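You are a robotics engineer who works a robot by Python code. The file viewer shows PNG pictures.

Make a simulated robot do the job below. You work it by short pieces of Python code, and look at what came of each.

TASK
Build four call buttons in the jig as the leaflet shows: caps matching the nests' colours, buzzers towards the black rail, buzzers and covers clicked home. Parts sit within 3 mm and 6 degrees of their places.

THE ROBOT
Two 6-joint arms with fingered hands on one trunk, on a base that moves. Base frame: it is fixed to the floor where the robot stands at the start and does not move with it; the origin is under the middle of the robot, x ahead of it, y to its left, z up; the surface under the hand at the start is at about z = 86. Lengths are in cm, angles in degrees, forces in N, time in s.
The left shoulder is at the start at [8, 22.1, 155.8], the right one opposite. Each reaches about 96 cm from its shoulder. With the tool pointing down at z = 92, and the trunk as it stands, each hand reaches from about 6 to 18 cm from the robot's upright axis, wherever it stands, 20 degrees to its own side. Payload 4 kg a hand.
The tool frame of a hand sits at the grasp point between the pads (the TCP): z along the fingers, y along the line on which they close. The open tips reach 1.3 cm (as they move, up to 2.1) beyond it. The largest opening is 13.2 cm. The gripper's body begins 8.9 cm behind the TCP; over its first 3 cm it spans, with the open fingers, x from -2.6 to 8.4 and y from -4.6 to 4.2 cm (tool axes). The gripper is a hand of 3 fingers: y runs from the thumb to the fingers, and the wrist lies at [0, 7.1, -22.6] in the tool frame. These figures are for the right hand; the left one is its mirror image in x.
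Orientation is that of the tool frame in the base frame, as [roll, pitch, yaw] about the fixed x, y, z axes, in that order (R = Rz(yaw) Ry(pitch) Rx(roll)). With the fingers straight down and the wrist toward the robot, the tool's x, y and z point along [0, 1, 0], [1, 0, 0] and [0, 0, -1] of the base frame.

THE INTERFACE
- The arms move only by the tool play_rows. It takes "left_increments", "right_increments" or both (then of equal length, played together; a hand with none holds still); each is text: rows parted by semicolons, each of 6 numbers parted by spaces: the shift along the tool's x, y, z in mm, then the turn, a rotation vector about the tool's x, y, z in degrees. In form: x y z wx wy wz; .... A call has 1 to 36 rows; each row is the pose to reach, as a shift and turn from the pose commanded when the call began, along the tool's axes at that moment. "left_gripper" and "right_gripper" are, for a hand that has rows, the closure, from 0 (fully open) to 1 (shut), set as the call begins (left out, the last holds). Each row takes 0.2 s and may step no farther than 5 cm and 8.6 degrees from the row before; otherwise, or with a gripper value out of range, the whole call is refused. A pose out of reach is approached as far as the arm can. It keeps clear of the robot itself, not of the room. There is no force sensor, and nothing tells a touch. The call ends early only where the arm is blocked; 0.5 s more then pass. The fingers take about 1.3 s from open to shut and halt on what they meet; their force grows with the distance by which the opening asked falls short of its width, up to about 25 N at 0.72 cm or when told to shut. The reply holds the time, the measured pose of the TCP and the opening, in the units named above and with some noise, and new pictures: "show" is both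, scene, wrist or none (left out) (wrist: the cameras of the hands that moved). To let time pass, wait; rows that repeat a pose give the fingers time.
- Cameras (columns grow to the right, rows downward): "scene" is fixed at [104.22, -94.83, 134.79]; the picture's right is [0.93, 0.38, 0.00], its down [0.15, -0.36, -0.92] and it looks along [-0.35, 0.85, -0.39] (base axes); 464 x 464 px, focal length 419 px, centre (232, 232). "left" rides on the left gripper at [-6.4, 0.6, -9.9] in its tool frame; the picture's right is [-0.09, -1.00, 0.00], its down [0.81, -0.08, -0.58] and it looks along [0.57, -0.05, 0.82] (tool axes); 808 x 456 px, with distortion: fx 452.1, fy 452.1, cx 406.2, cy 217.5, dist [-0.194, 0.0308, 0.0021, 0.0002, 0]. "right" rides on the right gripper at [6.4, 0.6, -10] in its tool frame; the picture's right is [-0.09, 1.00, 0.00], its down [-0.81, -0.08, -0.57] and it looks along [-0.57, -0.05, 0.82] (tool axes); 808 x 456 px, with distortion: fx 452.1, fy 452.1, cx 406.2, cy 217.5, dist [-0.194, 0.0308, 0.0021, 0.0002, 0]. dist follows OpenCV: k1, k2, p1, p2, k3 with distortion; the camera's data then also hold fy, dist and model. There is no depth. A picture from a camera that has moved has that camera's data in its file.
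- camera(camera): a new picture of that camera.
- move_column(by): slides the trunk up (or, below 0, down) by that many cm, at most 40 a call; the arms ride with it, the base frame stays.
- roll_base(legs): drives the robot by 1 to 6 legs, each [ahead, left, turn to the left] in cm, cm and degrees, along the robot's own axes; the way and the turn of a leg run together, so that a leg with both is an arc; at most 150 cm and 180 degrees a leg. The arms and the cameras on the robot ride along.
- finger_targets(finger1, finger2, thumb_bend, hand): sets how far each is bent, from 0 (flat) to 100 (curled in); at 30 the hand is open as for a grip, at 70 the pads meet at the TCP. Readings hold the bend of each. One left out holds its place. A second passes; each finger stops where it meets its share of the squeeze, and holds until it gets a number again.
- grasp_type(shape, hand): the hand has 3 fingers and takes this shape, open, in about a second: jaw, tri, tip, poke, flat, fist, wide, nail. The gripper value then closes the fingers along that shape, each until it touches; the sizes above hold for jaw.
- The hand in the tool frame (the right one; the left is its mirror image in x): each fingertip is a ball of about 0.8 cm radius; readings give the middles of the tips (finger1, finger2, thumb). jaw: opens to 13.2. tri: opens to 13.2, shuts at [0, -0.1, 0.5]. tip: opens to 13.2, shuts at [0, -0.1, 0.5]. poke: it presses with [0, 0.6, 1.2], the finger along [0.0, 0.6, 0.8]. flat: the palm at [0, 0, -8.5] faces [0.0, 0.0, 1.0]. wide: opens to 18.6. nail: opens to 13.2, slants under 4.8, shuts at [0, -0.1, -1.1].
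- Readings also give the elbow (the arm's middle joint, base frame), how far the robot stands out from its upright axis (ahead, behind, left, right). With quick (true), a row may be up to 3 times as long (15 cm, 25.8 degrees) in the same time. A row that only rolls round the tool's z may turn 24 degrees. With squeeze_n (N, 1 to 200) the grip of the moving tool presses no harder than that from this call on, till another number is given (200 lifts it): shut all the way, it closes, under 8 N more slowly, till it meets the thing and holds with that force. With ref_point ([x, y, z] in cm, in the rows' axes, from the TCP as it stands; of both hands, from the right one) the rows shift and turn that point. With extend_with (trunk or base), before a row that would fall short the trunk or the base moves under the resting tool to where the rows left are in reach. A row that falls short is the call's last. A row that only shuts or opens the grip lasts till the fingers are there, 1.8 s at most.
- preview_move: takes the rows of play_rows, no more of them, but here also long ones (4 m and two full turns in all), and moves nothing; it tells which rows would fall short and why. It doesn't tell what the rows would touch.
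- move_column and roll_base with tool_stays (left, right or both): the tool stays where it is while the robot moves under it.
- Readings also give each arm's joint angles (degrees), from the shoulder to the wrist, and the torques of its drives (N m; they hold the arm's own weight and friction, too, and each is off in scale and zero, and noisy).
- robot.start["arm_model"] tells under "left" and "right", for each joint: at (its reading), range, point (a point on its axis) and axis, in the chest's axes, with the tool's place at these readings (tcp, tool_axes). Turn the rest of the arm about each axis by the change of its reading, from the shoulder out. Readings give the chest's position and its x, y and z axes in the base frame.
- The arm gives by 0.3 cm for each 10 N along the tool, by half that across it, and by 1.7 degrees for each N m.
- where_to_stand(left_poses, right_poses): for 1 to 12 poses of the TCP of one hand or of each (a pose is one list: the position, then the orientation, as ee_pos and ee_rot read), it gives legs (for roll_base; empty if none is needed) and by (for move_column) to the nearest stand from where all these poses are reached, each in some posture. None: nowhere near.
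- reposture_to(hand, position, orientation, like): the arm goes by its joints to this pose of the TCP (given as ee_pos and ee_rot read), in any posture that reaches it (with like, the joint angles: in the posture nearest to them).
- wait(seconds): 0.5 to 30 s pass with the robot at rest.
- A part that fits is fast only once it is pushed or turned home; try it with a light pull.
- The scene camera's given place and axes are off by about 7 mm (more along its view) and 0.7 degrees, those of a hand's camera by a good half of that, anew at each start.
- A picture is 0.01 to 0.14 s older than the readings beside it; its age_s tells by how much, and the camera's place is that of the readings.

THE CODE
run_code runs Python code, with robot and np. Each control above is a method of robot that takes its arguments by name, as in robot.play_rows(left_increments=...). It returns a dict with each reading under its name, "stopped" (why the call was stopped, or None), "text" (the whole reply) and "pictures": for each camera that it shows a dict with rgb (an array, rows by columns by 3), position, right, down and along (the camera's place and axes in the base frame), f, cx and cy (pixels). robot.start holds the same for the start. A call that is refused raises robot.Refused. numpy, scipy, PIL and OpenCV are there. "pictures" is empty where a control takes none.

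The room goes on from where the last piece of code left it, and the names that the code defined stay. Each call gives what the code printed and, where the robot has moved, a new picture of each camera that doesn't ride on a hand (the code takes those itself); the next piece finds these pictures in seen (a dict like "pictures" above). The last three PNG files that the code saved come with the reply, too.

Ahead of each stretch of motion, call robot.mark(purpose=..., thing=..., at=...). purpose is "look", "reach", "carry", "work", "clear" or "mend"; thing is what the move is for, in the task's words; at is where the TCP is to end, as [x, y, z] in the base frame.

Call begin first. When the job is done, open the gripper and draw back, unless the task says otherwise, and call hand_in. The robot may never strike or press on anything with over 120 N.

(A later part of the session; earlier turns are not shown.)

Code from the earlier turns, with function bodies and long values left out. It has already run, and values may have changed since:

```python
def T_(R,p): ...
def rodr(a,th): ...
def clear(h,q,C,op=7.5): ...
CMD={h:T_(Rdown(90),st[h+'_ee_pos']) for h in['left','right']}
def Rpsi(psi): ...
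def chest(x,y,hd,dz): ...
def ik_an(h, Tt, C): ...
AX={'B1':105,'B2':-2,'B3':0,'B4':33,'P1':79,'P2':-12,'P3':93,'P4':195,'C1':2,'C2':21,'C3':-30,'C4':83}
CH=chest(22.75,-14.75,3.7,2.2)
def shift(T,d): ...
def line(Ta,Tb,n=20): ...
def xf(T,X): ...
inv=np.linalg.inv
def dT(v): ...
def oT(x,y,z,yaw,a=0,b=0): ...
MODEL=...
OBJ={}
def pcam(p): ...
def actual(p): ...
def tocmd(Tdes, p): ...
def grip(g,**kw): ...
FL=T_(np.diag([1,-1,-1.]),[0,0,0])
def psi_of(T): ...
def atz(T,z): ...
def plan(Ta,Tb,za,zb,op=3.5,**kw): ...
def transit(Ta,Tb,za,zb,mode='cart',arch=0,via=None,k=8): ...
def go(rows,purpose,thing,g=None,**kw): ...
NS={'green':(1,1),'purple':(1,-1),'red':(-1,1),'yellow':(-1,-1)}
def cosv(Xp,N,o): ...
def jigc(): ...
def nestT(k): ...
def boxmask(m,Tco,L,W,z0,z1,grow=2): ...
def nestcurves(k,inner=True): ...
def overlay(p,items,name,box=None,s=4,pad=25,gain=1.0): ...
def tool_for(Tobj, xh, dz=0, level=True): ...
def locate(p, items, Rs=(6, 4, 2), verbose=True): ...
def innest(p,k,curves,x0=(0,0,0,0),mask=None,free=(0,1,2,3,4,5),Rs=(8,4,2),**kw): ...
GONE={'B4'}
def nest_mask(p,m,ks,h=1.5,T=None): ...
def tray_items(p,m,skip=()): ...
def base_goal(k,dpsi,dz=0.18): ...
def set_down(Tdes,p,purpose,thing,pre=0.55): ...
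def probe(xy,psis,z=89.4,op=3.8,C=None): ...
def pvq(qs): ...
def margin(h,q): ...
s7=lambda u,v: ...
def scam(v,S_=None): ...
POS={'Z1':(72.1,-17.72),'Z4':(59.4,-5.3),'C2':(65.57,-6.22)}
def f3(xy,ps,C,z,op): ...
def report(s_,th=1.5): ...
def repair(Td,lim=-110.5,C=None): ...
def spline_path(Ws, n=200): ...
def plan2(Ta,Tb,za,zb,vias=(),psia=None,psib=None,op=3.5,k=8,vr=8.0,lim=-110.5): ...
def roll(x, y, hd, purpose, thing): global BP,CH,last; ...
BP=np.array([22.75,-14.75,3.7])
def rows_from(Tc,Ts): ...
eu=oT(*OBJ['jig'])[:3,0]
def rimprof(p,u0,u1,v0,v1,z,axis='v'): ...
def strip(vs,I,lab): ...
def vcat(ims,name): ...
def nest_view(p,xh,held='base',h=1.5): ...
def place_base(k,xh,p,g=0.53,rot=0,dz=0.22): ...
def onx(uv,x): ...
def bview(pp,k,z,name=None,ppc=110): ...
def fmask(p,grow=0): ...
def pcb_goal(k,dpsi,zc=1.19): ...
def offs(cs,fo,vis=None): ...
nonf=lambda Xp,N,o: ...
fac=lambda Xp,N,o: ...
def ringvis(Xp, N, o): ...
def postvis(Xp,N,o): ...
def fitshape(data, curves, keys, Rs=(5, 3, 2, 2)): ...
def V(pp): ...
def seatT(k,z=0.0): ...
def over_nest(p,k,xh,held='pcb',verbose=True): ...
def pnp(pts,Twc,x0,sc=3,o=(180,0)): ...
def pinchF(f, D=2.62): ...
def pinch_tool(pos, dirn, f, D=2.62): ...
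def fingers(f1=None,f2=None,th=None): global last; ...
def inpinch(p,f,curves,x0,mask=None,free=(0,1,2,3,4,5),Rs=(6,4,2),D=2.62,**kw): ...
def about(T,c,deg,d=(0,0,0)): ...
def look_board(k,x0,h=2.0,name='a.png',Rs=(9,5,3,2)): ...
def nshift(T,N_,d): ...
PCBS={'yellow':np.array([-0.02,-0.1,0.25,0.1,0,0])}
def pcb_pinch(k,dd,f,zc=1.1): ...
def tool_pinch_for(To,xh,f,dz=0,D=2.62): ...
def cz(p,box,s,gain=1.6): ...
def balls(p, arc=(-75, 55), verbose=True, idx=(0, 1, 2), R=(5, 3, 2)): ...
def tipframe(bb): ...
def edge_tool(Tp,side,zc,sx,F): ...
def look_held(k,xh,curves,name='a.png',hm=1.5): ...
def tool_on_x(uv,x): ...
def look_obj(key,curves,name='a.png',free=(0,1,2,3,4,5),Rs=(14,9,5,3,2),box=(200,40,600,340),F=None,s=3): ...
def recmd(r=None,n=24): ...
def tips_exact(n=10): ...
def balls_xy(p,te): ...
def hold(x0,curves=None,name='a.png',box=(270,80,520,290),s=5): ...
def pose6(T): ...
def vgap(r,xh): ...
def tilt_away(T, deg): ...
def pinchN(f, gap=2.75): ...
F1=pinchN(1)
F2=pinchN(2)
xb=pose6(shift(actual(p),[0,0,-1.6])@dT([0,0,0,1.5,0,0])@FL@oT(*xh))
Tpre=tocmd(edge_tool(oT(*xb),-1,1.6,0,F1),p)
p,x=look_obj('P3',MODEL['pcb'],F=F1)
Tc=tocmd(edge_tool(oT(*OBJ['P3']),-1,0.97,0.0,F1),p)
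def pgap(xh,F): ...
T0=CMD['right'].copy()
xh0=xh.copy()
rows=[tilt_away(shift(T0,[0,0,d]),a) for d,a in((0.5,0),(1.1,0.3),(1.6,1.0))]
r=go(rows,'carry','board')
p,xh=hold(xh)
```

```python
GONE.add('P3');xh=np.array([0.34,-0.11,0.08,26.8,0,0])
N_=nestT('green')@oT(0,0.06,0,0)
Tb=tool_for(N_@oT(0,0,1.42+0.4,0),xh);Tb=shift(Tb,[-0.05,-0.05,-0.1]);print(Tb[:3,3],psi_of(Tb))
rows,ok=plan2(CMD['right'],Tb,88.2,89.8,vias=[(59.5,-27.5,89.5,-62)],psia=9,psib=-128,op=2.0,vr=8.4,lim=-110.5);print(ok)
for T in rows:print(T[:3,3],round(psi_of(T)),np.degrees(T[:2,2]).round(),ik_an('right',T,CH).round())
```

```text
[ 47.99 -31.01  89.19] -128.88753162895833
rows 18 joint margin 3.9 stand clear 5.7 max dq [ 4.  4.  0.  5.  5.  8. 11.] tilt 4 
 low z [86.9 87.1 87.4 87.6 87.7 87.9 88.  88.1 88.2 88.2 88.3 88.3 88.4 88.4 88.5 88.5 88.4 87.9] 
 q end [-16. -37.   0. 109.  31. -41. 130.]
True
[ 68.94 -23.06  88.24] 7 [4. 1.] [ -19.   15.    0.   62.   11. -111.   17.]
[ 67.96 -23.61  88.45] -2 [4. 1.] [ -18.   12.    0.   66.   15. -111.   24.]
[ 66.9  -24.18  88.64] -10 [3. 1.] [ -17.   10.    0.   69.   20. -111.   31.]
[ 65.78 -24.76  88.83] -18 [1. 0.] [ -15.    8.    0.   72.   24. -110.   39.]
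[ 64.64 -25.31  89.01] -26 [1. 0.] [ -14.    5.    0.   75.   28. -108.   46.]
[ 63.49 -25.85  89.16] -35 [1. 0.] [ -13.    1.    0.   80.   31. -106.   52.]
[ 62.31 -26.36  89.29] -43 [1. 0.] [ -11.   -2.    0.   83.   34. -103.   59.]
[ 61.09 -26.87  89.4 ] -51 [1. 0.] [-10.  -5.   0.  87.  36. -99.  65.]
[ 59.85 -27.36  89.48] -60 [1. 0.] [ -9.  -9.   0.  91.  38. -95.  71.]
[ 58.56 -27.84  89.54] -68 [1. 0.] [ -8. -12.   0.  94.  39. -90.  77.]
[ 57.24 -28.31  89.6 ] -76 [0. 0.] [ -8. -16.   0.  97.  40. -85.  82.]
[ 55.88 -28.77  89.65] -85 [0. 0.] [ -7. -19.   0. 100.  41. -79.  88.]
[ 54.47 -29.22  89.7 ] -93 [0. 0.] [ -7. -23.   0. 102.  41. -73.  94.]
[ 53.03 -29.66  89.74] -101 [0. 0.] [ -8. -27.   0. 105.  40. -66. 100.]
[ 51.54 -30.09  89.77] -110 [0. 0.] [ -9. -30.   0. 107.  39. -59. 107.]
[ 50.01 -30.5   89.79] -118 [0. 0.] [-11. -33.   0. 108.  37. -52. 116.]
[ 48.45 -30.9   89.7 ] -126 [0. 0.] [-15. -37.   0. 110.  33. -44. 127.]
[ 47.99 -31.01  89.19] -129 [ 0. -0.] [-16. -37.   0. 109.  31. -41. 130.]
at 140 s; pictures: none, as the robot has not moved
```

```python
r=go(rows,'carry','board');print(r['right_fingertips'])
pG,xh3,xs=look_held('green',xh,MODEL['pcb']);pgap(xh3,F1)
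```

```text
t 144.8 stopped None base [23.61, -18.72, 3.4] chest [23.26, -18.91, 157.99]
right [47.97, -31.04, 89.16] [-179.9, -0.3, -38.6] w 0.42 q [-16.3, -37.6, 0.0, 109.4, 30.9, -40.3, 130.3] err [-0.02 -0.03 -0.03] [ 0.1   0.3  -0.29]
[[1.22, 1.24, -1.02], [-1.16, 0.73, -1.2], [0.04, -1.12, -1.12]]
in hand [ 0.33 -0.12 -0.02 27.38 -0.26  0.02] (48, 0.17, 1.0)
located [ 47.95 -31.09  89.27] psi -128.64 tilt [ 0.2  -0.14] vs meas [ 0.03  0.03 -0.02 -0.06 -0.03  0.05] vs cmd [-0.04 -0.08  0.08] 67 med 0.10
held part in nest [-0.07 -0.09  1.7 ] yaw 0.82 tilt [-0.21  0.35]
shell [ 0.    0.05  0.07 -0.01  0.    0.  ] (42, 0.22, 1.0)
pinch in part [0.28 0.03 1.14] axis -91.5 tilt [0.02 0.26]
at 145 s; pictures: scene, a.png
```

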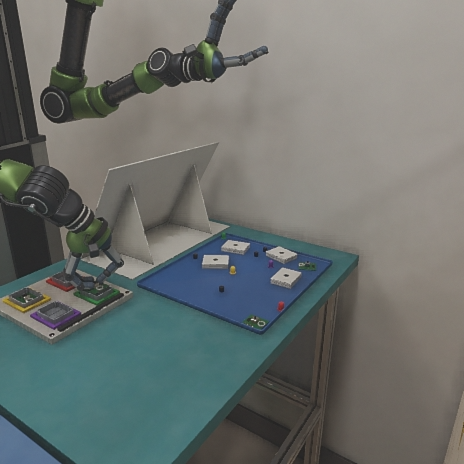

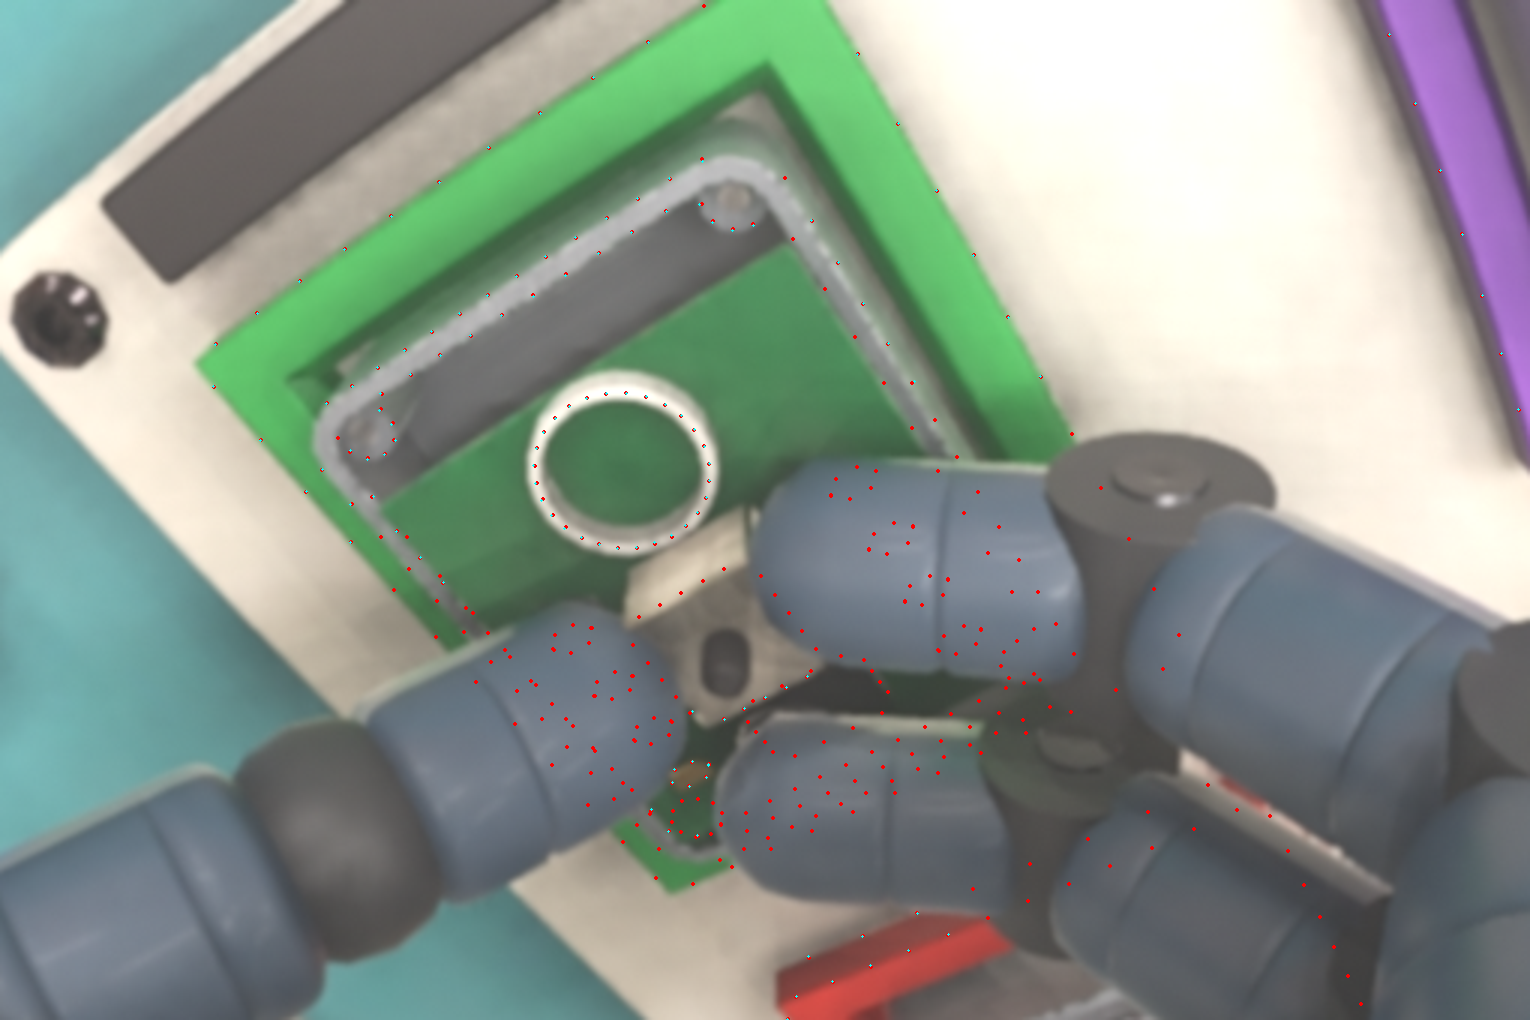

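```python
xh=xh3.copy()
Tc=tocmd(tool_for(nestT('green')@oT(0,0.05,1.5,0),xh,level=False),pG)
r=go([atz(Tc,Tc[2,3]+.12),Tc],'carry','board')
pG,xh3,xs=look_held('green',xh,MODEL['pcb'])
```

```text
t 145.6 stopped None base [23.61, -18.72, 3.4] chest [23.28, -18.9, 157.99]
right [48.3, -30.85, 89.09] [-179.7, 0.2, -39.6] w 0.42 q [-15.9, -37.1, 0.0, 108.8, 31.3, -40.0, 130.6] err [0.2  0.04 0.1 ] [ 0.08  0.15 -0.11]
in hand [ 0.34 -0.12 -0.01 27.4  -0.19 -0.2 ] (48, 0.16, 1.0)
located [ 48.16 -31.01  89.01] psi -129.63 tilt [-0.01  0.33] vs meas [-0.03  0.13  0.05 -0.06 -0.04  0.01] vs cmd [ 0.06 -0.12  0.02] 62 med 0.11
held part in nest [0.11 0.03 1.45] yaw -0.15 tilt [-0.13 -0.13]
shell [0.   0.05 0.07 0.02 0.   0.  ] (42, 0.21, 0.95)
at 146 s; pictures: scene, a.png
```

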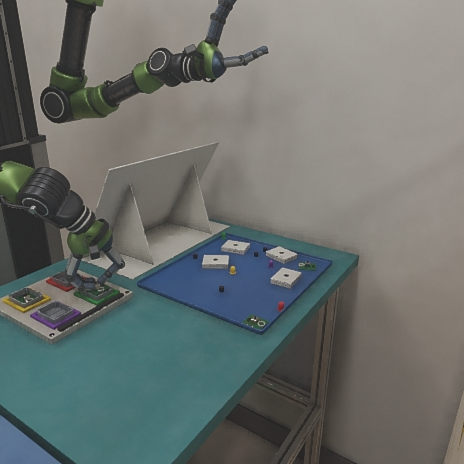

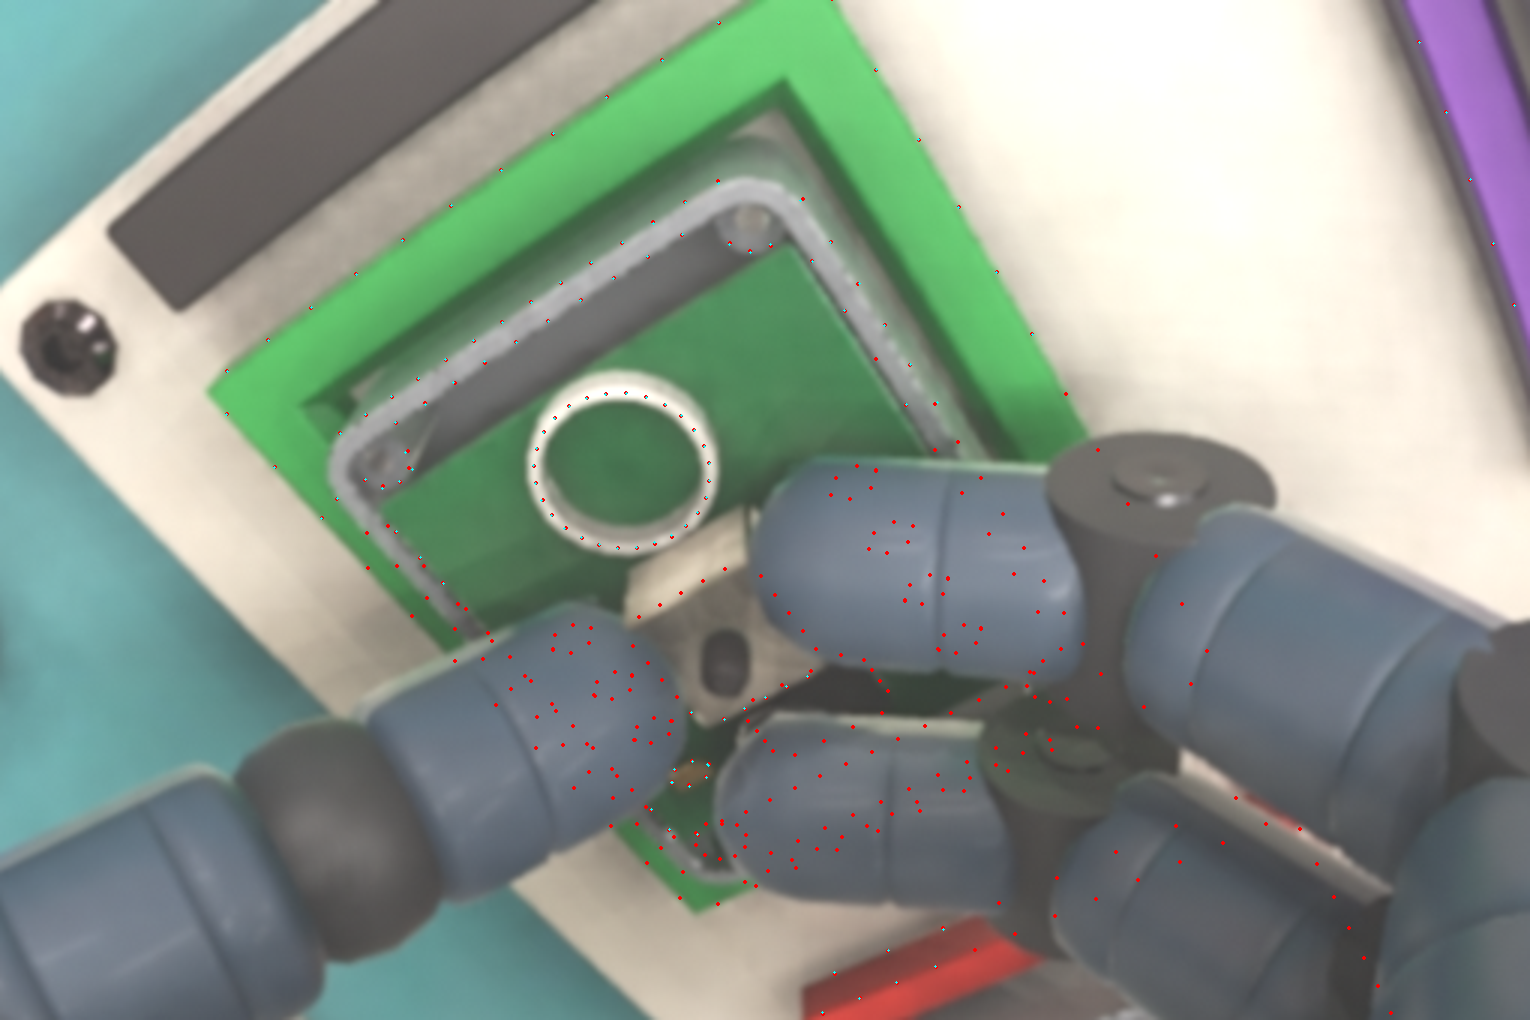

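```python
xh=xh3.copy()
Tc=tocmd(tool_for(nestT('green')@oT(0.03,0.05,0.98,0),xh,level=False),pG)
r=go(line(CMD['right'],Tc,3)[1:],'carry','board')
pG,xh3,xs=look_held('green',xh,MODEL['pcb'])
```

```text
t 146.3 stopped None base [23.61, -18.72, 3.4] chest [23.28, -18.9, 157.99]
right [48.13, -30.86, 88.52] [179.8, 0.4, -39.7] w 0.42 q [-16.3, -36.6, 0.0, 107.8, 31.0, -39.8, 131.2] err [ 0.11 -0.01 -0.  ] [-0.25  0.    0.14]
in hand [ 0.35 -0.1  -0.04 27.26  1.16 -2.85] (45, 0.17, 1.0)
located [ 48.13 -30.94  88.56] psi -129.61 tilt [-0.5   0.19] vs meas [ 0.03  0.01 -0.   -0.02 -0.08 -0.01] vs cmd [ 0.11 -0.09  0.03] 72 med 0.15
held part in nest [0.09 0.1  0.96] yaw -0.29 tilt [-2.32 -1.23]
shell [0.04 0.05 0.07 0.13 0.   0.  ] (42, 0.19, 0.95)
at 146 s; pictures: scene, a.png
```

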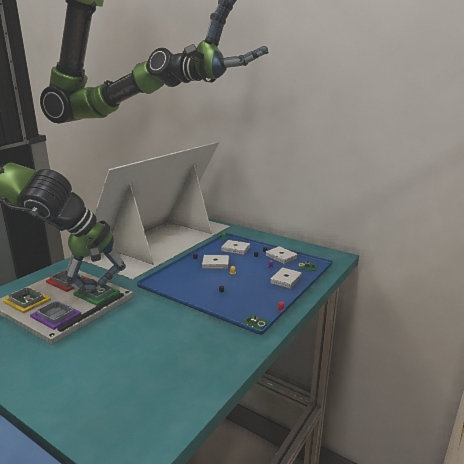

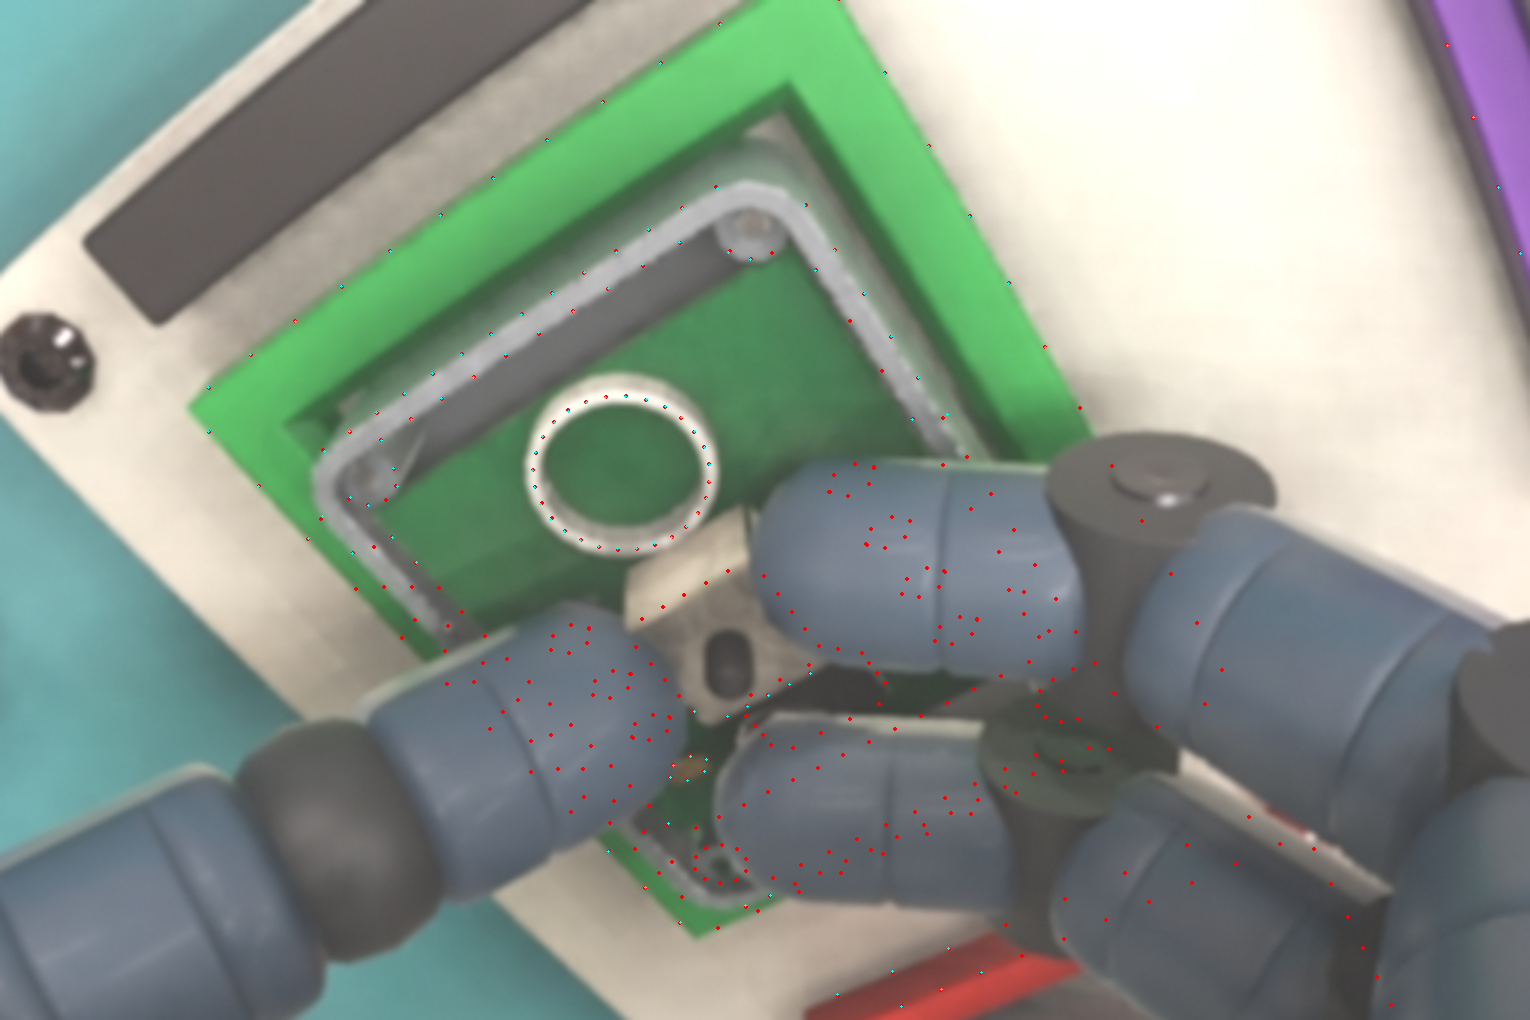

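```python
T0=CMD['right'].copy()
rows=[T0,T0,shift(T0,[0,0,0.3]),shift(T0,[0,0,1.0]),shift(T0,[0,0,1.6])]
r=go(rows,'clear','board',g=0.87,squeeze_n=12);print(r['right_fingertips'])
pH,xg=look_board('green',[(0.05,0.05,0.25,0),(0.3,0.05,0.25,0),(-0.2,0.05,0.25,0),(0,0.05,0.7,0,0,-15)],h=1.6)
```

```text
t 148.5 stopped None base [23.61, -18.72, 3.4] chest [23.28, -18.89, 157.99]
right [48.09, -30.87, 90.11] [179.8, 0.4, -39.7] w 1.74 q [-16.2, -37.7, 0.0, 111.2, 29.7, -41.8, 132.9] err [ 0.07 -0.02 -0.01] [-0.25  0.    0.14]
[[1.21, 1.69, -1.14], [-1.18, 1.72, -1.1], [0.1, -1.76, -1.17]]
located [ 48.06 -30.98  90.18] psi -129.66 tilt [-0.49  0.18] vs meas [ 0.01  0.08 -0.03 -0.02 -0.04 -0.  ] vs cmd [ 0.04 -0.12  0.06] 70 med 0.09
board [-0.02  0.15  0.19  0.97  0.16  0.08] (116, 0.17, 1.0)
at 148 s; pictures: scene, a.png
```

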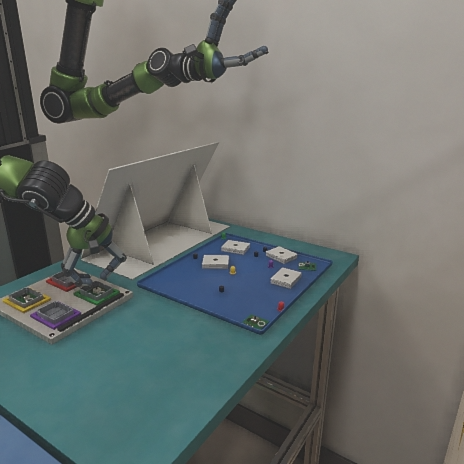

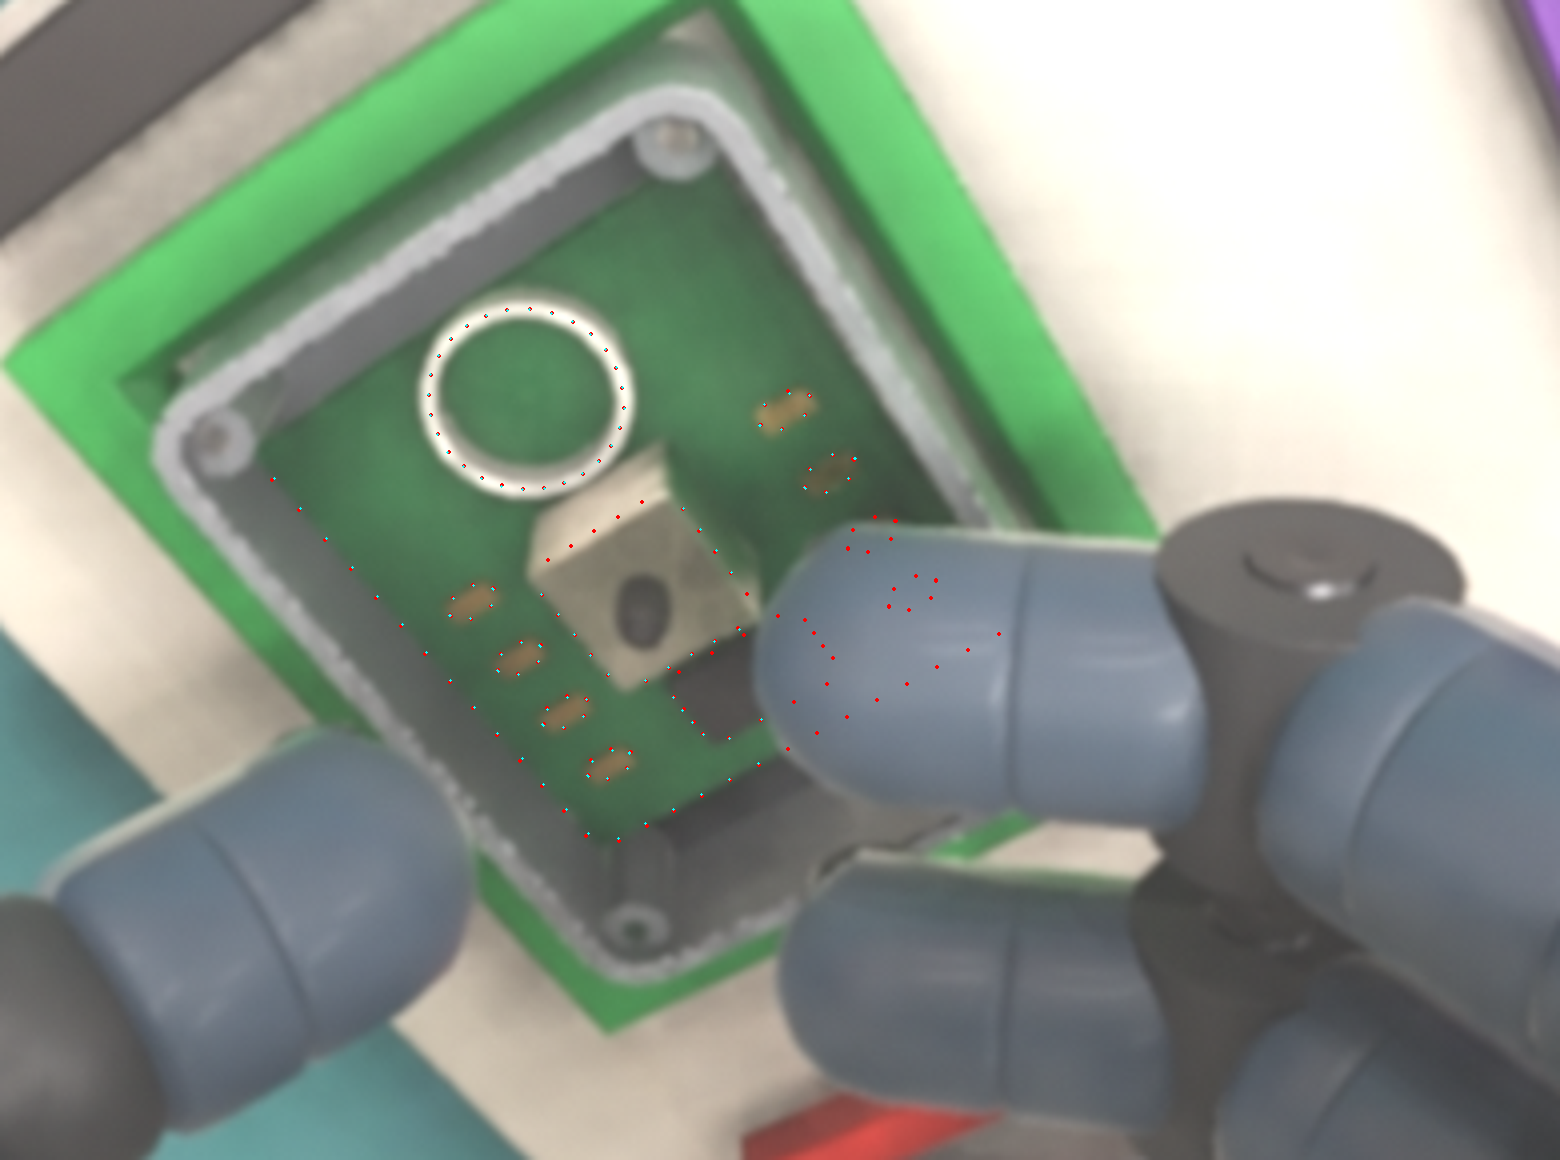

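```python
PCBS['green']=xg.copy()
print(AX)
def okp(xy,ps,C,z,op=2.5,dzs=(0,1.8)):
    v=99
    for d in dzs:
        q=ik_an('right',T_(Rpsi(ps),[xy[0],xy[1],z+d]),C)
        if q is None:return -99
        v=min(v,margin('right',q)-2,(clear('right',q,C,op)-1)*2)
    return v
def rep2(s_):
    C=chest(*s_);o=[];f=lambda v:'+' if v>0 else '-'
    o.append('P2:'+''.join(f(okp(POS['P2'],a,C,86.5)) for a in(103,-129)));o.append('P4:'+''.join(f(okp(POS['P4'],a,C,86.5)) for a in(-49,79)))
    for k in['Z1','Z2','Z3','Z4','red','yel','pur','grn']:o.append(k+':'+''.join(f(okp(POS[k],a,C,88)) for a in(-128,-100,-76,-50,52,104,130,160)))
    for k in['C1','C2','C3','C4']:o.append(k+':'+''.join(f(okp(POS[k],AX[k]+d,C,87.9,4)) for d in(-90,90,0,180)))
    o.append('\n     ')
    for k in NS:o.append(k[0]+': nail '+''.join(f(okp(nestT(k)[:2,3],a,C,88.4)) for a in(104,-128))+' Z '+''.join(f(okp(xf(nestT(k),[1.49,0,0])[0],a,C,89.8,dzs=(0,1))) for a in(52,104,-76,-128))+' C '+''.join(f(okp(nestT(k)[:2,3],a,C,90,4,dzs=(0,2))) for a in(78,-102,-12,168)))
    print(s_,*o)
for s_ in[(23,-19,3.55,2.2),(23,-19,3.55,-3),(23,-19,3.55,-8),(23,-19,3.55,-12),(26,-18,9,2.2),(26,-18,9,-4),(26,-18,9,-10)]:rep2(s_)
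```

```text
{'B1': 105, 'B2': -2, 'B3': 0, 'B4': 33, 'P1': 79, 'P2': -12, 'P3': 93, 'P4': 195, 'C1': 2, 'C2': 21, 'C3': -30, 'C4': 83}
(23, -19, 3.55, 2.2) P2:-+ P4:-- Z1:++++++++ Z2:++------ Z3:-------- Z4:--++---- red:+------+ yel:++++-+++ pur:+------- grn:-++----- C1:+--+ C2:++-- C3:---- C4:---- 
      g: nail -+ Z --++ C -+-+ p: nail +- Z ++-- C +--+ r: nail -+ Z --++ C -+++ y: nail +- Z ++-- C +---
(23, -19, 3.55, -3) P2:++ P4:-- Z1:++++-+++ Z2:+++----+ Z3:-+------ Z4:--++---- red:+++---++ yel:++++-+-- pur:+++----+ grn:---+---- C1:---- C2:+--- C3:---- C4:-+-+ 
      g: nail -+ Z --++ C -+-+ p: nail +- Z -+-- C +--+ r: nail -+ Z --++ C -+++ y: nail +- Z -+-- C ----
(23, -19, 3.55, -8) P2:++ P4:-- Z1:++++-+++ Z2:---+--+- Z3:--+----+ Z4:--+----- red:++++-+++ yel:++++---- pur:-+++--+- grn:-------- C1:--+- C2:+--- C3:+--- C4:-+-+ 
      g: nail -+ Z --++ C -+-+ p: nail +- Z -+-- C ---+ r: nail -+ Z --++ C -+-+ y: nail -- Z ---- C ----
(23, -19, 3.55, -12) P2:++ P4:-- Z1:++++--++ Z2:-----+-- Z3:---+---- Z4:-------- red:++++-+++ yel:++++---- pur:--++-+-- grn:-------- C1:---- C2:+--- C3:---+ C4:---+ 
      g: nail -+ Z --++ C -+-+ p: nail +- Z -+-- C ---+ r: nail -+ Z --++ C -+-+ y: nail -- Z ---- C ----
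(26, -18, 9, 2.2) P2:++ P4:-- Z1:++++-+++ Z2:-+++---+ Z3:-+------ Z4:-+++---- red:+++--+++ yel:++++++++ pur:+++----+ grn:--++---- C1:+--- C2:+++- C3:+--- C4:-+-+ 
      g: nail -+ Z --++ C -+-+ p: nail +- Z ++-- C +--- r: nail -- Z --+- C -++- y: nail -- Z ++-- C +---
(26, -18, 9, -4) P2:++ P4:-- Z1:++++-+++ Z2:-+++-++- Z3:-+++---+ Z4:-+++---- red:++++++++ yel:++++---- pur:++++-+++ grn:-------- C1:-++- C2:+--- C3:+--+ C4:-+-+ 
      g: nail -+ Z --++ C -+-+ p: nail +- Z -+-- C +--- r: nail -- Z --+- C -++- y: nail -- Z ---- C ----
(26, -18, 9, -10) P2:++ P4:-- Z1:++++--++ Z2:-------- Z3:---+-+-- Z4:-+++---- red:++++-+++ yel:++++---- pur:--++-+-- grn:-------- C1:---- C2:+--- C3:--+- C4:+-++ 
      g: nail -+ Z --++ C -+-+ p: nail +- Z -+-- C ---- r: nail -- Z --+- C -+-- y: nail -- Z ---- C ----
at 148 s; pictures: none, as the robot has not moved
```

```python
OBJ['P4']=np.array([87.88,0.92,86.6,195,0,0.])
def board_tool(Tp,side,zc,lean=0,sx=0.0,f=None):
    # idle finger on the chip side unless f is given; lean>0: hand's top toward the ring side
    F=(F1 if side==-1 else F2) if f is None else (F1 if f==1 else F2)
    R=np.array([[-side,0,0],[0,side,0],[0,0,-1.]]).T
    return Tp@T_(np.eye(3),[sx,0,zc])@dT([0,0,0,0,lean,0])@T_(R,[0,0,0])@inv(F)
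def okT(T,C,op=2.5,dzs=(0,1.8)):
    v=99
    for d in dzs:
        q=ik_an('right',shift(T,[0,0,d]),C)
        if q is None:return -99
        v=min(v,margin('right',q)-2,(clear('right',q,C,op)-1)*2)
    return v
res=[]
for x in(23,25,27,29):
  for y in(-21,-18,-15,-12,-9):
    if x*eu[0]+y*eu[1]>30:continue
    for hd in(3.5,10,18,26):
      for dz in(2.2,-2,-6):
        C=chest(x,y,hd,dz);v=[okT(board_tool(oT(*OBJ['P4']),sd,1.05,ln),C) for sd in(1,-1) for ln in(0,8)]
        if max(v)>0:
            pl=[okT(board_tool(nestT(k),sd,1.05+0.95,0),C,dzs=(0,1.2)) for k,sd in(('purple',1),('red',1),('red',-1))]
            res.append((x,y,hd,dz,round(x*eu[0]+y*eu[1],1),np.round(v),np.round(pl)))
for r_ in res:
    if max(r_[6])>0:print(*r_)
```

```text
25 -21 26 -6 28.8 [-99.   8. -99. -99.] [  9. -15. -30.]
at 148 s; pictures: none, as the robot has not moved
```

```python
def det(T,C,op=2.5):
    q=ik_an('right',T,C)
    return '   none   ' if q is None else 'm%3.0f c%4.1f'%(margin('right',q),clear('right',q,C,op))
opts=[(1,2,0),(1,2,8),(1,2,14),(-1,1,0),(-1,1,8),(-1,1,14),(1,1,0),(1,1,-8),(-1,2,0),(-1,2,-8)]
print([(o,round(psi_of(board_tool(oT(*OBJ['P4']),o[0],1.05,o[2],f=o[1])))) for o in opts])
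for s_ in[(23,-19,3.55,-4),(23,-19,3.55,-8),(23,-19,3.55,-12),(24,-19,12,-4),(24,-19,12,-8),(24,-19,20,-4),(24,-19,20,-8),(25,-17,12,-4),(25,-17,12,-8),(25,-17,20,0),(25,-17,20,-4),(25,-17,20,-8),(26,-13,12,0),(26,-13,12,-4),(26,-13,20,0),(26,-13,20,-4)]:
    C=chest(*s_);print(s_,*[det(board_tool(oT(*OBJ['P4']),o[0],1.05,o[2],f=o[1]),C)+'|' for o in opts])
```

```text
[((1, 2, 0), -49), ((1, 2, 8), -49), ((1, 2, 14), -50), ((-1, 1, 0), 79), ((-1, 1, 8), 79), ((-1, 1, 14), 80), ((1, 1, 0), -101), ((1, 1, -8), -101), ((-1, 2, 0), 131), ((-1, 2, -8), 131)]
(23, -19, 3.55, -4)    none   |    none   |    none   |    none   |    none   |    none   |    none   |    none   |    none   |    none   |
(23, -19, 3.55, -8)    none   |    none   |    none   |    none   |    none   |    none   |    none   |    none   |    none   |    none   |
(23, -19, 3.55, -12)    none   |    none   |    none   |    none   |    none   |    none   |    none   |    none   |    none   |    none   |
(24, -19, 12, -4)    none   |    none   |    none   |    none   |    none   |    none   |    none   |    none   |    none   |    none   |
(24, -19, 12, -8)    none   |    none   |    none   |    none   |    none   |    none   | m 10 c 9.5|    none   |    none   |    none   |
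(24, -19, 20, -4)    none   |    none   | m  5 c16.4|    none   |    none   |    none   | m 11 c10.7|    none   |    none   |    none   |
(24, -19, 20, -8)    none   | m  8 c13.4| m 13 c 8.8|    none   |    none   |    none   | m 16 c 6.2| m 11 c10.6|    none   |    none   |
(25, -17, 12, -4)    none   |    none   |    none   |    none   |    none   |    none   | m  7 c13.3|    none   |    none   |    none   |
(25, -17, 12, -8)    none   |    none   | m 10 c10.2|    none   |    none   |    none   | m 14 c 6.9| m  7 c12.8|    none   |    none   |
(25, -17, 20, 0)    none   |    none   |    none   |    none   |    none   |    none   | m  7 c15.2|    none   |    none   |    none   |
(25, -17, 20, -4)    none   |    none   | m 11 c11.4|    none   |    none   |    none   | m 14 c 8.3| m  9 c13.5|    none   |    none   |
(25, -17, 20, -8)    none   | m 13 c10.3| m 16 c 7.1|    none   |    none   | m  5 c12.8| m 18 c 4.8| m 15 c 8.4| m 11 c 7.6|    none   |
(26, -13, 12, 0)    none   |    none   |    none   |    none   |    none   |    none   | m  6 c16.0|    none   |    none   |    none   |
(26, -13, 12, -4)    none   |    none   | m 11 c11.2|    none   |    none   |    none   | m 14 c 7.9| m  8 c13.8|    none   |    none   |
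(26, -13, 20, 0)    none   |    none   | m 11 c13.3|    none   |    none   |    none   | m 14 c10.2| m  8 c15.7|    none   |    none   |
(26, -13, 20, -4)    none   | m 13 c11.2| m 16 c 7.9|    none   |    none   | m  8 c11.7| m 18 c 5.5| m 15 c 9.3| m 12 c 8.1|    none   |
at 148 s; pictures: none, as the robot has not moved
```

```python
for s_ in[(23,-19,3.55,2.2),(23,-19,3.55,-4),(23,-19,3.55,-8),(23,-19,3.55,-11)]:
    C=chest(*s_)
    for sd in(1,-1):print(s_,sd,*[str(ln)+det(board_tool(oT(*OBJ['P4']),sd,1.05,ln),C)+'|' for ln in(15,20,25,30)],'   nests',*[k[0]+str(ln)+det(board_tool(nestT(k),sd,2.0,ln),C)+'|' for k in('purple','red') for ln in(0,10,20)])
print()
for s_ in[(23,-19,20,-8),(23,-19,26,-8),(24,-17,20,-8),(24,-17,26,-4),(24,-17,26,-8),(24.5,-15,20,-8),(25,-13,16,-8),(25,-13,20,-8),(25,-13,26,-4),(25,-13,26,-8),(26,-10,12,-8),(26,-10,20,-6),(27,-7,12,-6),(27,-7,20,-4)]:
    C=chest(*s_)
    print(s_,round(s_[0]*eu[0]+s_[1]*eu[1],1),*[str(ln)+det(board_tool(oT(*OBJ['P4']),sd,1.05,ln),C)+'|' for sd in(1,-1) for ln in(0,6,12)],'   nests',*[k[0]+str(ln)+det(board_tool(nestT(k),sd,2.0,ln),C)+'|' for k,sd in(('purple',1),('red',1),('red',-1)) for ln in(0,8)])
```

```text
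(23, -19, 3.55, 2.2) 1 15   none   | 20   none   | 25   none   | 30   none   |    nests p0m 30 c 8.1| p10m 28 c 8.0| p20m 23 c 9.2| r0m  3 c 1.6| r10m  5 c 0.2| r20m  6 c-0.6|
(23, -19, 3.55, 2.2) -1 15   none   | 20   none   | 25   none   | 30   none   |    nests p0m-17 c15.3| p10m-12 c15.6| p20m -7 c15.9| r0m 22 c 4.8| r10m  7 c 4.7| r20m 26 c 4.7|
(23, -19, 3.55, -4) 1 15   none   | 20   none   | 25   none   | 30   none   |    nests p0m 23 c 7.9| p10m 20 c 7.9| p20m 14 c 9.2| r0m -6 c 1.8| r10m -4 c 0.3| r20m -4 c-0.7|
(23, -19, 3.55, -4) -1 15   none   | 20   none   | 25   none   | 30   none   |    nests p0m-21 c15.3| p10m-15 c15.6| p20m-10 c15.9| r0m 17 c 4.7| r10m  3 c 4.7| r20m 23 c 4.7|
(23, -19, 3.55, -8) 1 15   none   | 20   none   | 25   none   | 30m  4 c11.1|    nests p0m 19 c 7.8| p10m 15 c 7.8| p20m  9 c 9.2| r0m-12 c 1.9| r10m-10 c 0.4| r20m-10 c-0.8|
(23, -19, 3.55, -8) -1 15   none   | 20   none   | 25   none   | 30   none   |    nests p0m-22 c15.3| p10m-16 c15.6| p20m-11 c15.9| r0m 15 c 4.7| r10m  1 c 4.7| r20m 19 c 4.7|
(23, -19, 3.55, -11) 1 15   none   | 20   none   | 25m  8 c 8.1| 30m 12 c 4.3|    nests p0m 15 c 7.7| p10m 11 c 7.8| p20m  5 c 9.3| r0m-16 c 2.0| r10m-15 c 0.5| r20m-15 c-0.9|
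(23, -19, 3.55, -11) -1 15   none   | 20   none   | 25   none   | 30   none   |    nests p0m-22 c15.3| p10m-16 c15.6| p20m-11 c15.9| r0m 12 c 4.7| r10m -0 c 4.7| r20m 13 c 4.7|

(23, -19, 20, -8) 26.5 0   none   | 6   none   | 12m 10 c11.1| 0   none   | 6   none   | 12   none   |    nests p0m 15 c 7.8| p8m  8 c 7.6| r0m-13 c 0.9| r8m-10 c-0.5| r0m-24 c 4.6| r8m -3 c 4.6|
(23, -19, 26, -8) 26.5 0   none   | 6m 10 c12.1| 12m 15 c 8.3| 0   none   | 6   none   | 12   none   |    nests p0m  1 c 7.6| p8m -9 c 7.5| r0m-12 c 0.7| r8m -8 c-0.9| r0m-40 c 4.5| r8m-44 c 4.5|
(24, -17, 20, -8) 27.0 0   none   | 6m  9 c12.8| 12m 14 c 8.5| 0   none   | 6   none   | 12   none   |    nests p0m  1 c 7.5| p8m -6 c 7.5| r0m-12 c 0.8| r8m -8 c-0.7| r0m-48 c 4.6| r8m-57 c 4.5|
(24, -17, 26, -4) 27.0 0   none   | 6m  8 c15.4| 12m 13 c10.6| 0   none   | 6   none   | 12   none   |    nests p0m-32 c 7.0| p8m-28 c 7.5| r0m -4 c 0.6| r8m -0 c-1.1| r0m-57 c 4.5| r8m-70 c 4.5|
(24, -17, 26, -8) 27.0 0m  9 c14.1| 6m 14 c 9.8| 12m 17 c 6.9| 0   none   | 6   none   | 12m 10 c 9.8|    nests p0m-34 c 7.0| p8m-28 c 7.5| r0m-10 c 0.6| r8m -6 c-1.1| r0m-57 c 4.5| r8m-70 c 4.5|
(24.5, -15, 20, -8) 27.1 0   none   | 6m 12 c10.4| 12m 16 c 7.0| 0   none   | 6   none   | 12m  7 c11.3|    nests p0m-25 c 7.0| p8m-21 c 7.5| r0m -9 c 0.7| r8m -6 c-0.8| r0m-68 c 4.5| r8m-57 c 3.7|
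(25, -13, 16, -8) 27.2 0   none   | 6m 12 c10.3| 12m 16 c 6.8| 0   none   | 6   none   | 12m  7 c10.8|    nests p0m-27 c 7.0| p8m-22 c 7.6| r0m -8 c 0.7| r8m -4 c-0.6| r0m-63 c 3.8| r8m-34 c-0.3|
(25, -13, 20, -8) 27.2 0m 10 c12.8| 6m 15 c 8.8| 12m 18 c 5.9| 0   none   | 6   none   | 12m 12 c 7.7|    nests p0m-32 c 7.1| p8m-27 c 7.7| r0m -7 c 0.6| r8m -3 c-1.0| r0m-64 c 2.8| r8m-43 c-0.1|
(25, -13, 26, -4) 27.2 0m  9 c15.3| 6m 14 c10.7| 12m 17 c 7.6| 0   none   | 6   none   | 12m 11 c10.1|    nests p0m-29 c 3.7| p8m-26 c 5.5| r0m  3 c 0.6| r8m  6 c-1.5| r0m-67 c 2.0| r8m-51 c 0.8|
(25, -13, 26, -8) 27.2 0m 15 c10.3| 6m 18 c 7.3| 12m 20 c 4.9| 0m  6 c14.1| 6m 12 c 8.6| 12m 12 c 5.5|    nests p0m-31 c 3.2| p8m-28 c 5.1| r0m -3 c 0.6| r8m  0 c-1.5| r0m-67 c 1.5| r8m-51 c-0.1|
(26, -10, 12, -8) 27.5 0m  7 c14.6| 6m 13 c 9.1| 12m 16 c 5.8| 0   none   | 6   none   | 12m 10 c 8.0|    nests p0m-29 c 7.1| p8m-24 c 7.8| r0m -6 c 0.7| r8m -1 c-0.4| r0m-41 c-1.2| r8m-31 c-0.1|
(26, -10, 20, -6) 27.5 0m 12 c12.0| 6m 16 c 8.4| 12m 19 c 5.5| 0   none   | 6m 10 c10.6| 12m 14 c 6.7|    nests p0m-27 c 3.8| p8m-24 c 4.8| r0m -5 c 0.6| r8m  4 c-1.4| r0m-52 c-0.8| r8m-35 c-1.6|
(27, -7, 12, -6) 27.9 0m 10 c13.2| 6m 14 c 8.7| 12m 17 c 5.5| 0   none   | 6m  8 c11.6| 12m 13 c 6.9|    nests p0m-25 c 5.1| p8m-21 c 5.4| r0m -8 c 0.5| r8m  5 c-0.9| r0m-32 c-2.3| r8m-25 c-0.4|
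(27, -7, 20, -4) 27.9 0m 13 c11.7| 6m 17 c 8.3| 12m 19 c 5.5| 0m  6 c15.5| 6m 12 c 9.5| 12m 16 c 6.3|    nests p0m-22 c 1.2| p8m-20 c 2.0| r0m-31 c 1.0| r8m-22 c-1.5| r0m-45 c-2.3| r8m-31 c-2.0|
at 148 s; pictures: none, as the robot has not moved
```

```python
P2d=oT(*OBJ['P2'])@T_(np.eye(3),[0,1.2,0])
for dz in(2.2,0,-3):
  C=chest(*BP,dz)
  for sd,f,ln in[(-1,1,0),(-1,1,8),(-1,1,12),(-1,1,16),(-1,2,-9),(-1,2,-12),(1,2,0)]:
    o=[]
    for T in(board_tool(oT(*OBJ['P2']),sd,1.4,ln,f=f),board_tool(P2d,sd,1.05,ln,f=f),board_tool(nestT('red'),sd,2.0,ln,f=f),board_tool(nestT('red'),sd,3.5,ln,f=f)):
        q=ik_an('right',T,C);o.append(det(T,C)+('' if q is None else ' J7 %4.0f J6 %4.0f|'%(q[6],q[5])))
    print(dz,(sd,f,ln),round(psi_of(T)),*o)
```

```text
2.2 (-1, 1, 0) -128 m 17 c12.4 J7  118 J6  -46| m 16 c12.3 J7  119 J6  -44| m 22 c 4.8 J7 -132 J6  -32| m 20 c 4.7 J7 -133 J6  -34|
2.2 (-1, 1, 8) -128 m 14 c14.1 J7  119 J6  -51| m 13 c14.3 J7  119 J6  -49| m -3 c 4.7 J7  175 J6  -30| m -3 c 4.7 J7  175 J6  -32|
2.2 (-1, 1, 12) -127 m 12 c15.6 J7  119 J6  -52| m 10 c16.1 J7  118 J6  -50| m 14 c 4.7 J7  158 J6  -36| m 13 c 4.7 J7  159 J6  -38|
2.2 (-1, 1, 16) -127 m  8 c18.2 J7  117 J6  -52| m  5 c20.4 J7  114 J6  -48| m 24 c 4.7 J7  148 J6  -44| m 22 c 4.7 J7  150 J6  -45|
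2.2 (-1, 2, -9) -76 m 13 c14.9 J7   67 J6  -69| m 11 c15.2 J7   66 J6  -66| m 23 c 4.7 J7   98 J6  -47| m 22 c 4.7 J7  100 J6  -48|
2.2 (-1, 2, -12) -77 m 14 c13.8 J7   66 J6  -67| m 13 c14.0 J7   66 J6  -65| m 22 c 4.7 J7  107 J6  -40| m 21 c 4.7 J7  108 J6  -42|
2.2 (1, 2, 0) 104 m  7 c15.1 J7  -63 J6  -72|    none    m  3 c 1.6 J7  -27 J6 -112| m  1 c 2.3 J7  -27 J6 -114|
0 (-1, 1, 0) -128 m 19 c11.0 J7  122 J6  -50| m 18 c10.8 J7  123 J6  -48| m 20 c 4.7 J7 -134 J6  -35| m 19 c 4.7 J7 -136 J6  -37|
0 (-1, 1, 8) -128 m 17 c12.1 J7  124 J6  -55| m 16 c12.1 J7  124 J6  -53| m -4 c 4.7 J7  176 J6  -33| m -4 c 4.7 J7  176 J6  -35|
0 (-1, 1, 12) -127 m 15 c13.1 J7  124 J6  -57| m 14 c13.3 J7  124 J6  -55| m 13 c 4.7 J7  159 J6  -39| m 11 c 4.7 J7  161 J6  -41|
0 (-1, 1, 16) -127 m 13 c14.7 J7  124 J6  -58| m 11 c15.1 J7  123 J6  -56| m 22 c 4.7 J7  150 J6  -46| m 20 c 4.7 J7  152 J6  -48|
0 (-1, 2, -9) -76 m 16 c12.6 J7   70 J6  -73| m 15 c12.7 J7   70 J6  -71| m 21 c 4.7 J7  100 J6  -49| m 20 c 4.7 J7  102 J6  -51|
0 (-1, 2, -12) -77 m 17 c11.9 J7   70 J6  -72| m 16 c11.9 J7   70 J6  -70| m 21 c 4.7 J7  109 J6  -42| m 20 c 4.7 J7  110 J6  -44|
0 (1, 2, 0) 104 m 12 c10.9 J7  -69 J6  -79| m 10 c11.9 J7  -67 J6  -77| m -0 c 1.7 J7  -28 J6 -115| m -2 c 2.3 J7  -29 J6 -117|
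-3 (-1, 1, 0) -128 m 22 c 9.7 J7  126 J6  -55| m 21 c 9.4 J7  127 J6  -53| m 18 c 4.7 J7 -137 J6  -38| m 17 c 4.7 J7 -139 J6  -40|
-3 (-1, 1, 8) -128 m 19 c10.2 J7  128 J6  -60| m 19 c10.0 J7  128 J6  -59| m -5 c 4.7 J7  177 J6  -37| m -5 c 4.7 J7  177 J6  -39|
-3 (-1, 1, 12) -127 m 18 c10.9 J7  128 J6  -63| m 17 c10.8 J7  129 J6  -61| m 10 c 4.7 J7  162 J6  -43| m  9 c 4.7 J7  163 J6  -45|
-3 (-1, 1, 16) -127 m 16 c11.9 J7  129 J6  -65| m 15 c11.9 J7  129 J6  -63| m 19 c 4.7 J7  153 J6  -50| m 18 c 4.7 J7  154 J6  -52|
-3 (-1, 2, -9) -76 m 19 c10.6 J7   75 J6  -78| m 18 c10.4 J7   75 J6  -77| m 19 c 4.7 J7  103 J6  -52| m 18 c 4.7 J7  105 J6  -54|
-3 (-1, 2, -12) -77 m 20 c10.1 J7   74 J6  -77| m 19 c 9.9 J7   74 J6  -75| m 19 c 4.7 J7  112 J6  -46| m 18 c 4.7 J7  113 J6  -48|
-3 (1, 2, 0) 104 m 16 c 7.6 J7  -74 J6  -85| m 14 c 7.9 J7  -72 J6  -84| m -4 c 1.7 J7  -29 J6 -119| m -7 c 2.4 J7  -30 J6 -122|
at 148 s; pictures: none, as the robot has not moved
```

```python
LN=11
Tpre=board_tool(oT(*OBJ['P2'])@T_(np.eye(3),[0.2,0.5,0]),-1,3.0,LN);print(Tpre[:3,3],psi_of(Tpre))
rows,ok=plan2(CMD['right'],Tpre,90.1,89.2,vias=[(66,-29.5,90.3,-128)],op=2.0,vr=8.0);print(ok);assert ok
r=go(rows,'reach','board',g=0.85);print(r['right_fingertips'])
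p,x=look_obj('P2',MODEL['pcb'],F=F1,box=(200,0,700,340))
```

```text
[ 83.1  -26.63  88.59] -128.17140967312034
rows 12 joint margin 14.1 stand clear 5.8 max dq [ 3.  7.  0. 10.  1.  5.  2.] tilt 11 
 low z [88.8 88.9 88.9 89.  89.  89.  88.9 88.7 88.4 88.1 87.8 87.2] 
 q end [ -5.  26.   0.  44.  37. -55. 123.]
True
t 151.3 stopped None base [23.61, -18.72, 3.4] chest [23.61, -18.95, 158.02]
right [83.24, -26.58, 88.69] [175.1, 9.9, -38.8] w 1.95 q [-4.7, 25.3, 0.0, 46.6, 36.6, -55.8, 123.5] err [0.14 0.05 0.1 ] [-0.09  0.   -0.2 ]
[[1.28, 1.87, -1.11], [-1.2, 1.84, -1.12], [0.0, -1.91, -1.18]]
P2 [ 83.4  -27.4   86.55 -12.74   0.03   0.1 ] (133, 0.26, 0.95)
 tips in part [0.37 0.44 3.19] y axis -89.74 tilt [-10.87  -0.15]
at 151 s; pictures: scene, a.png
```

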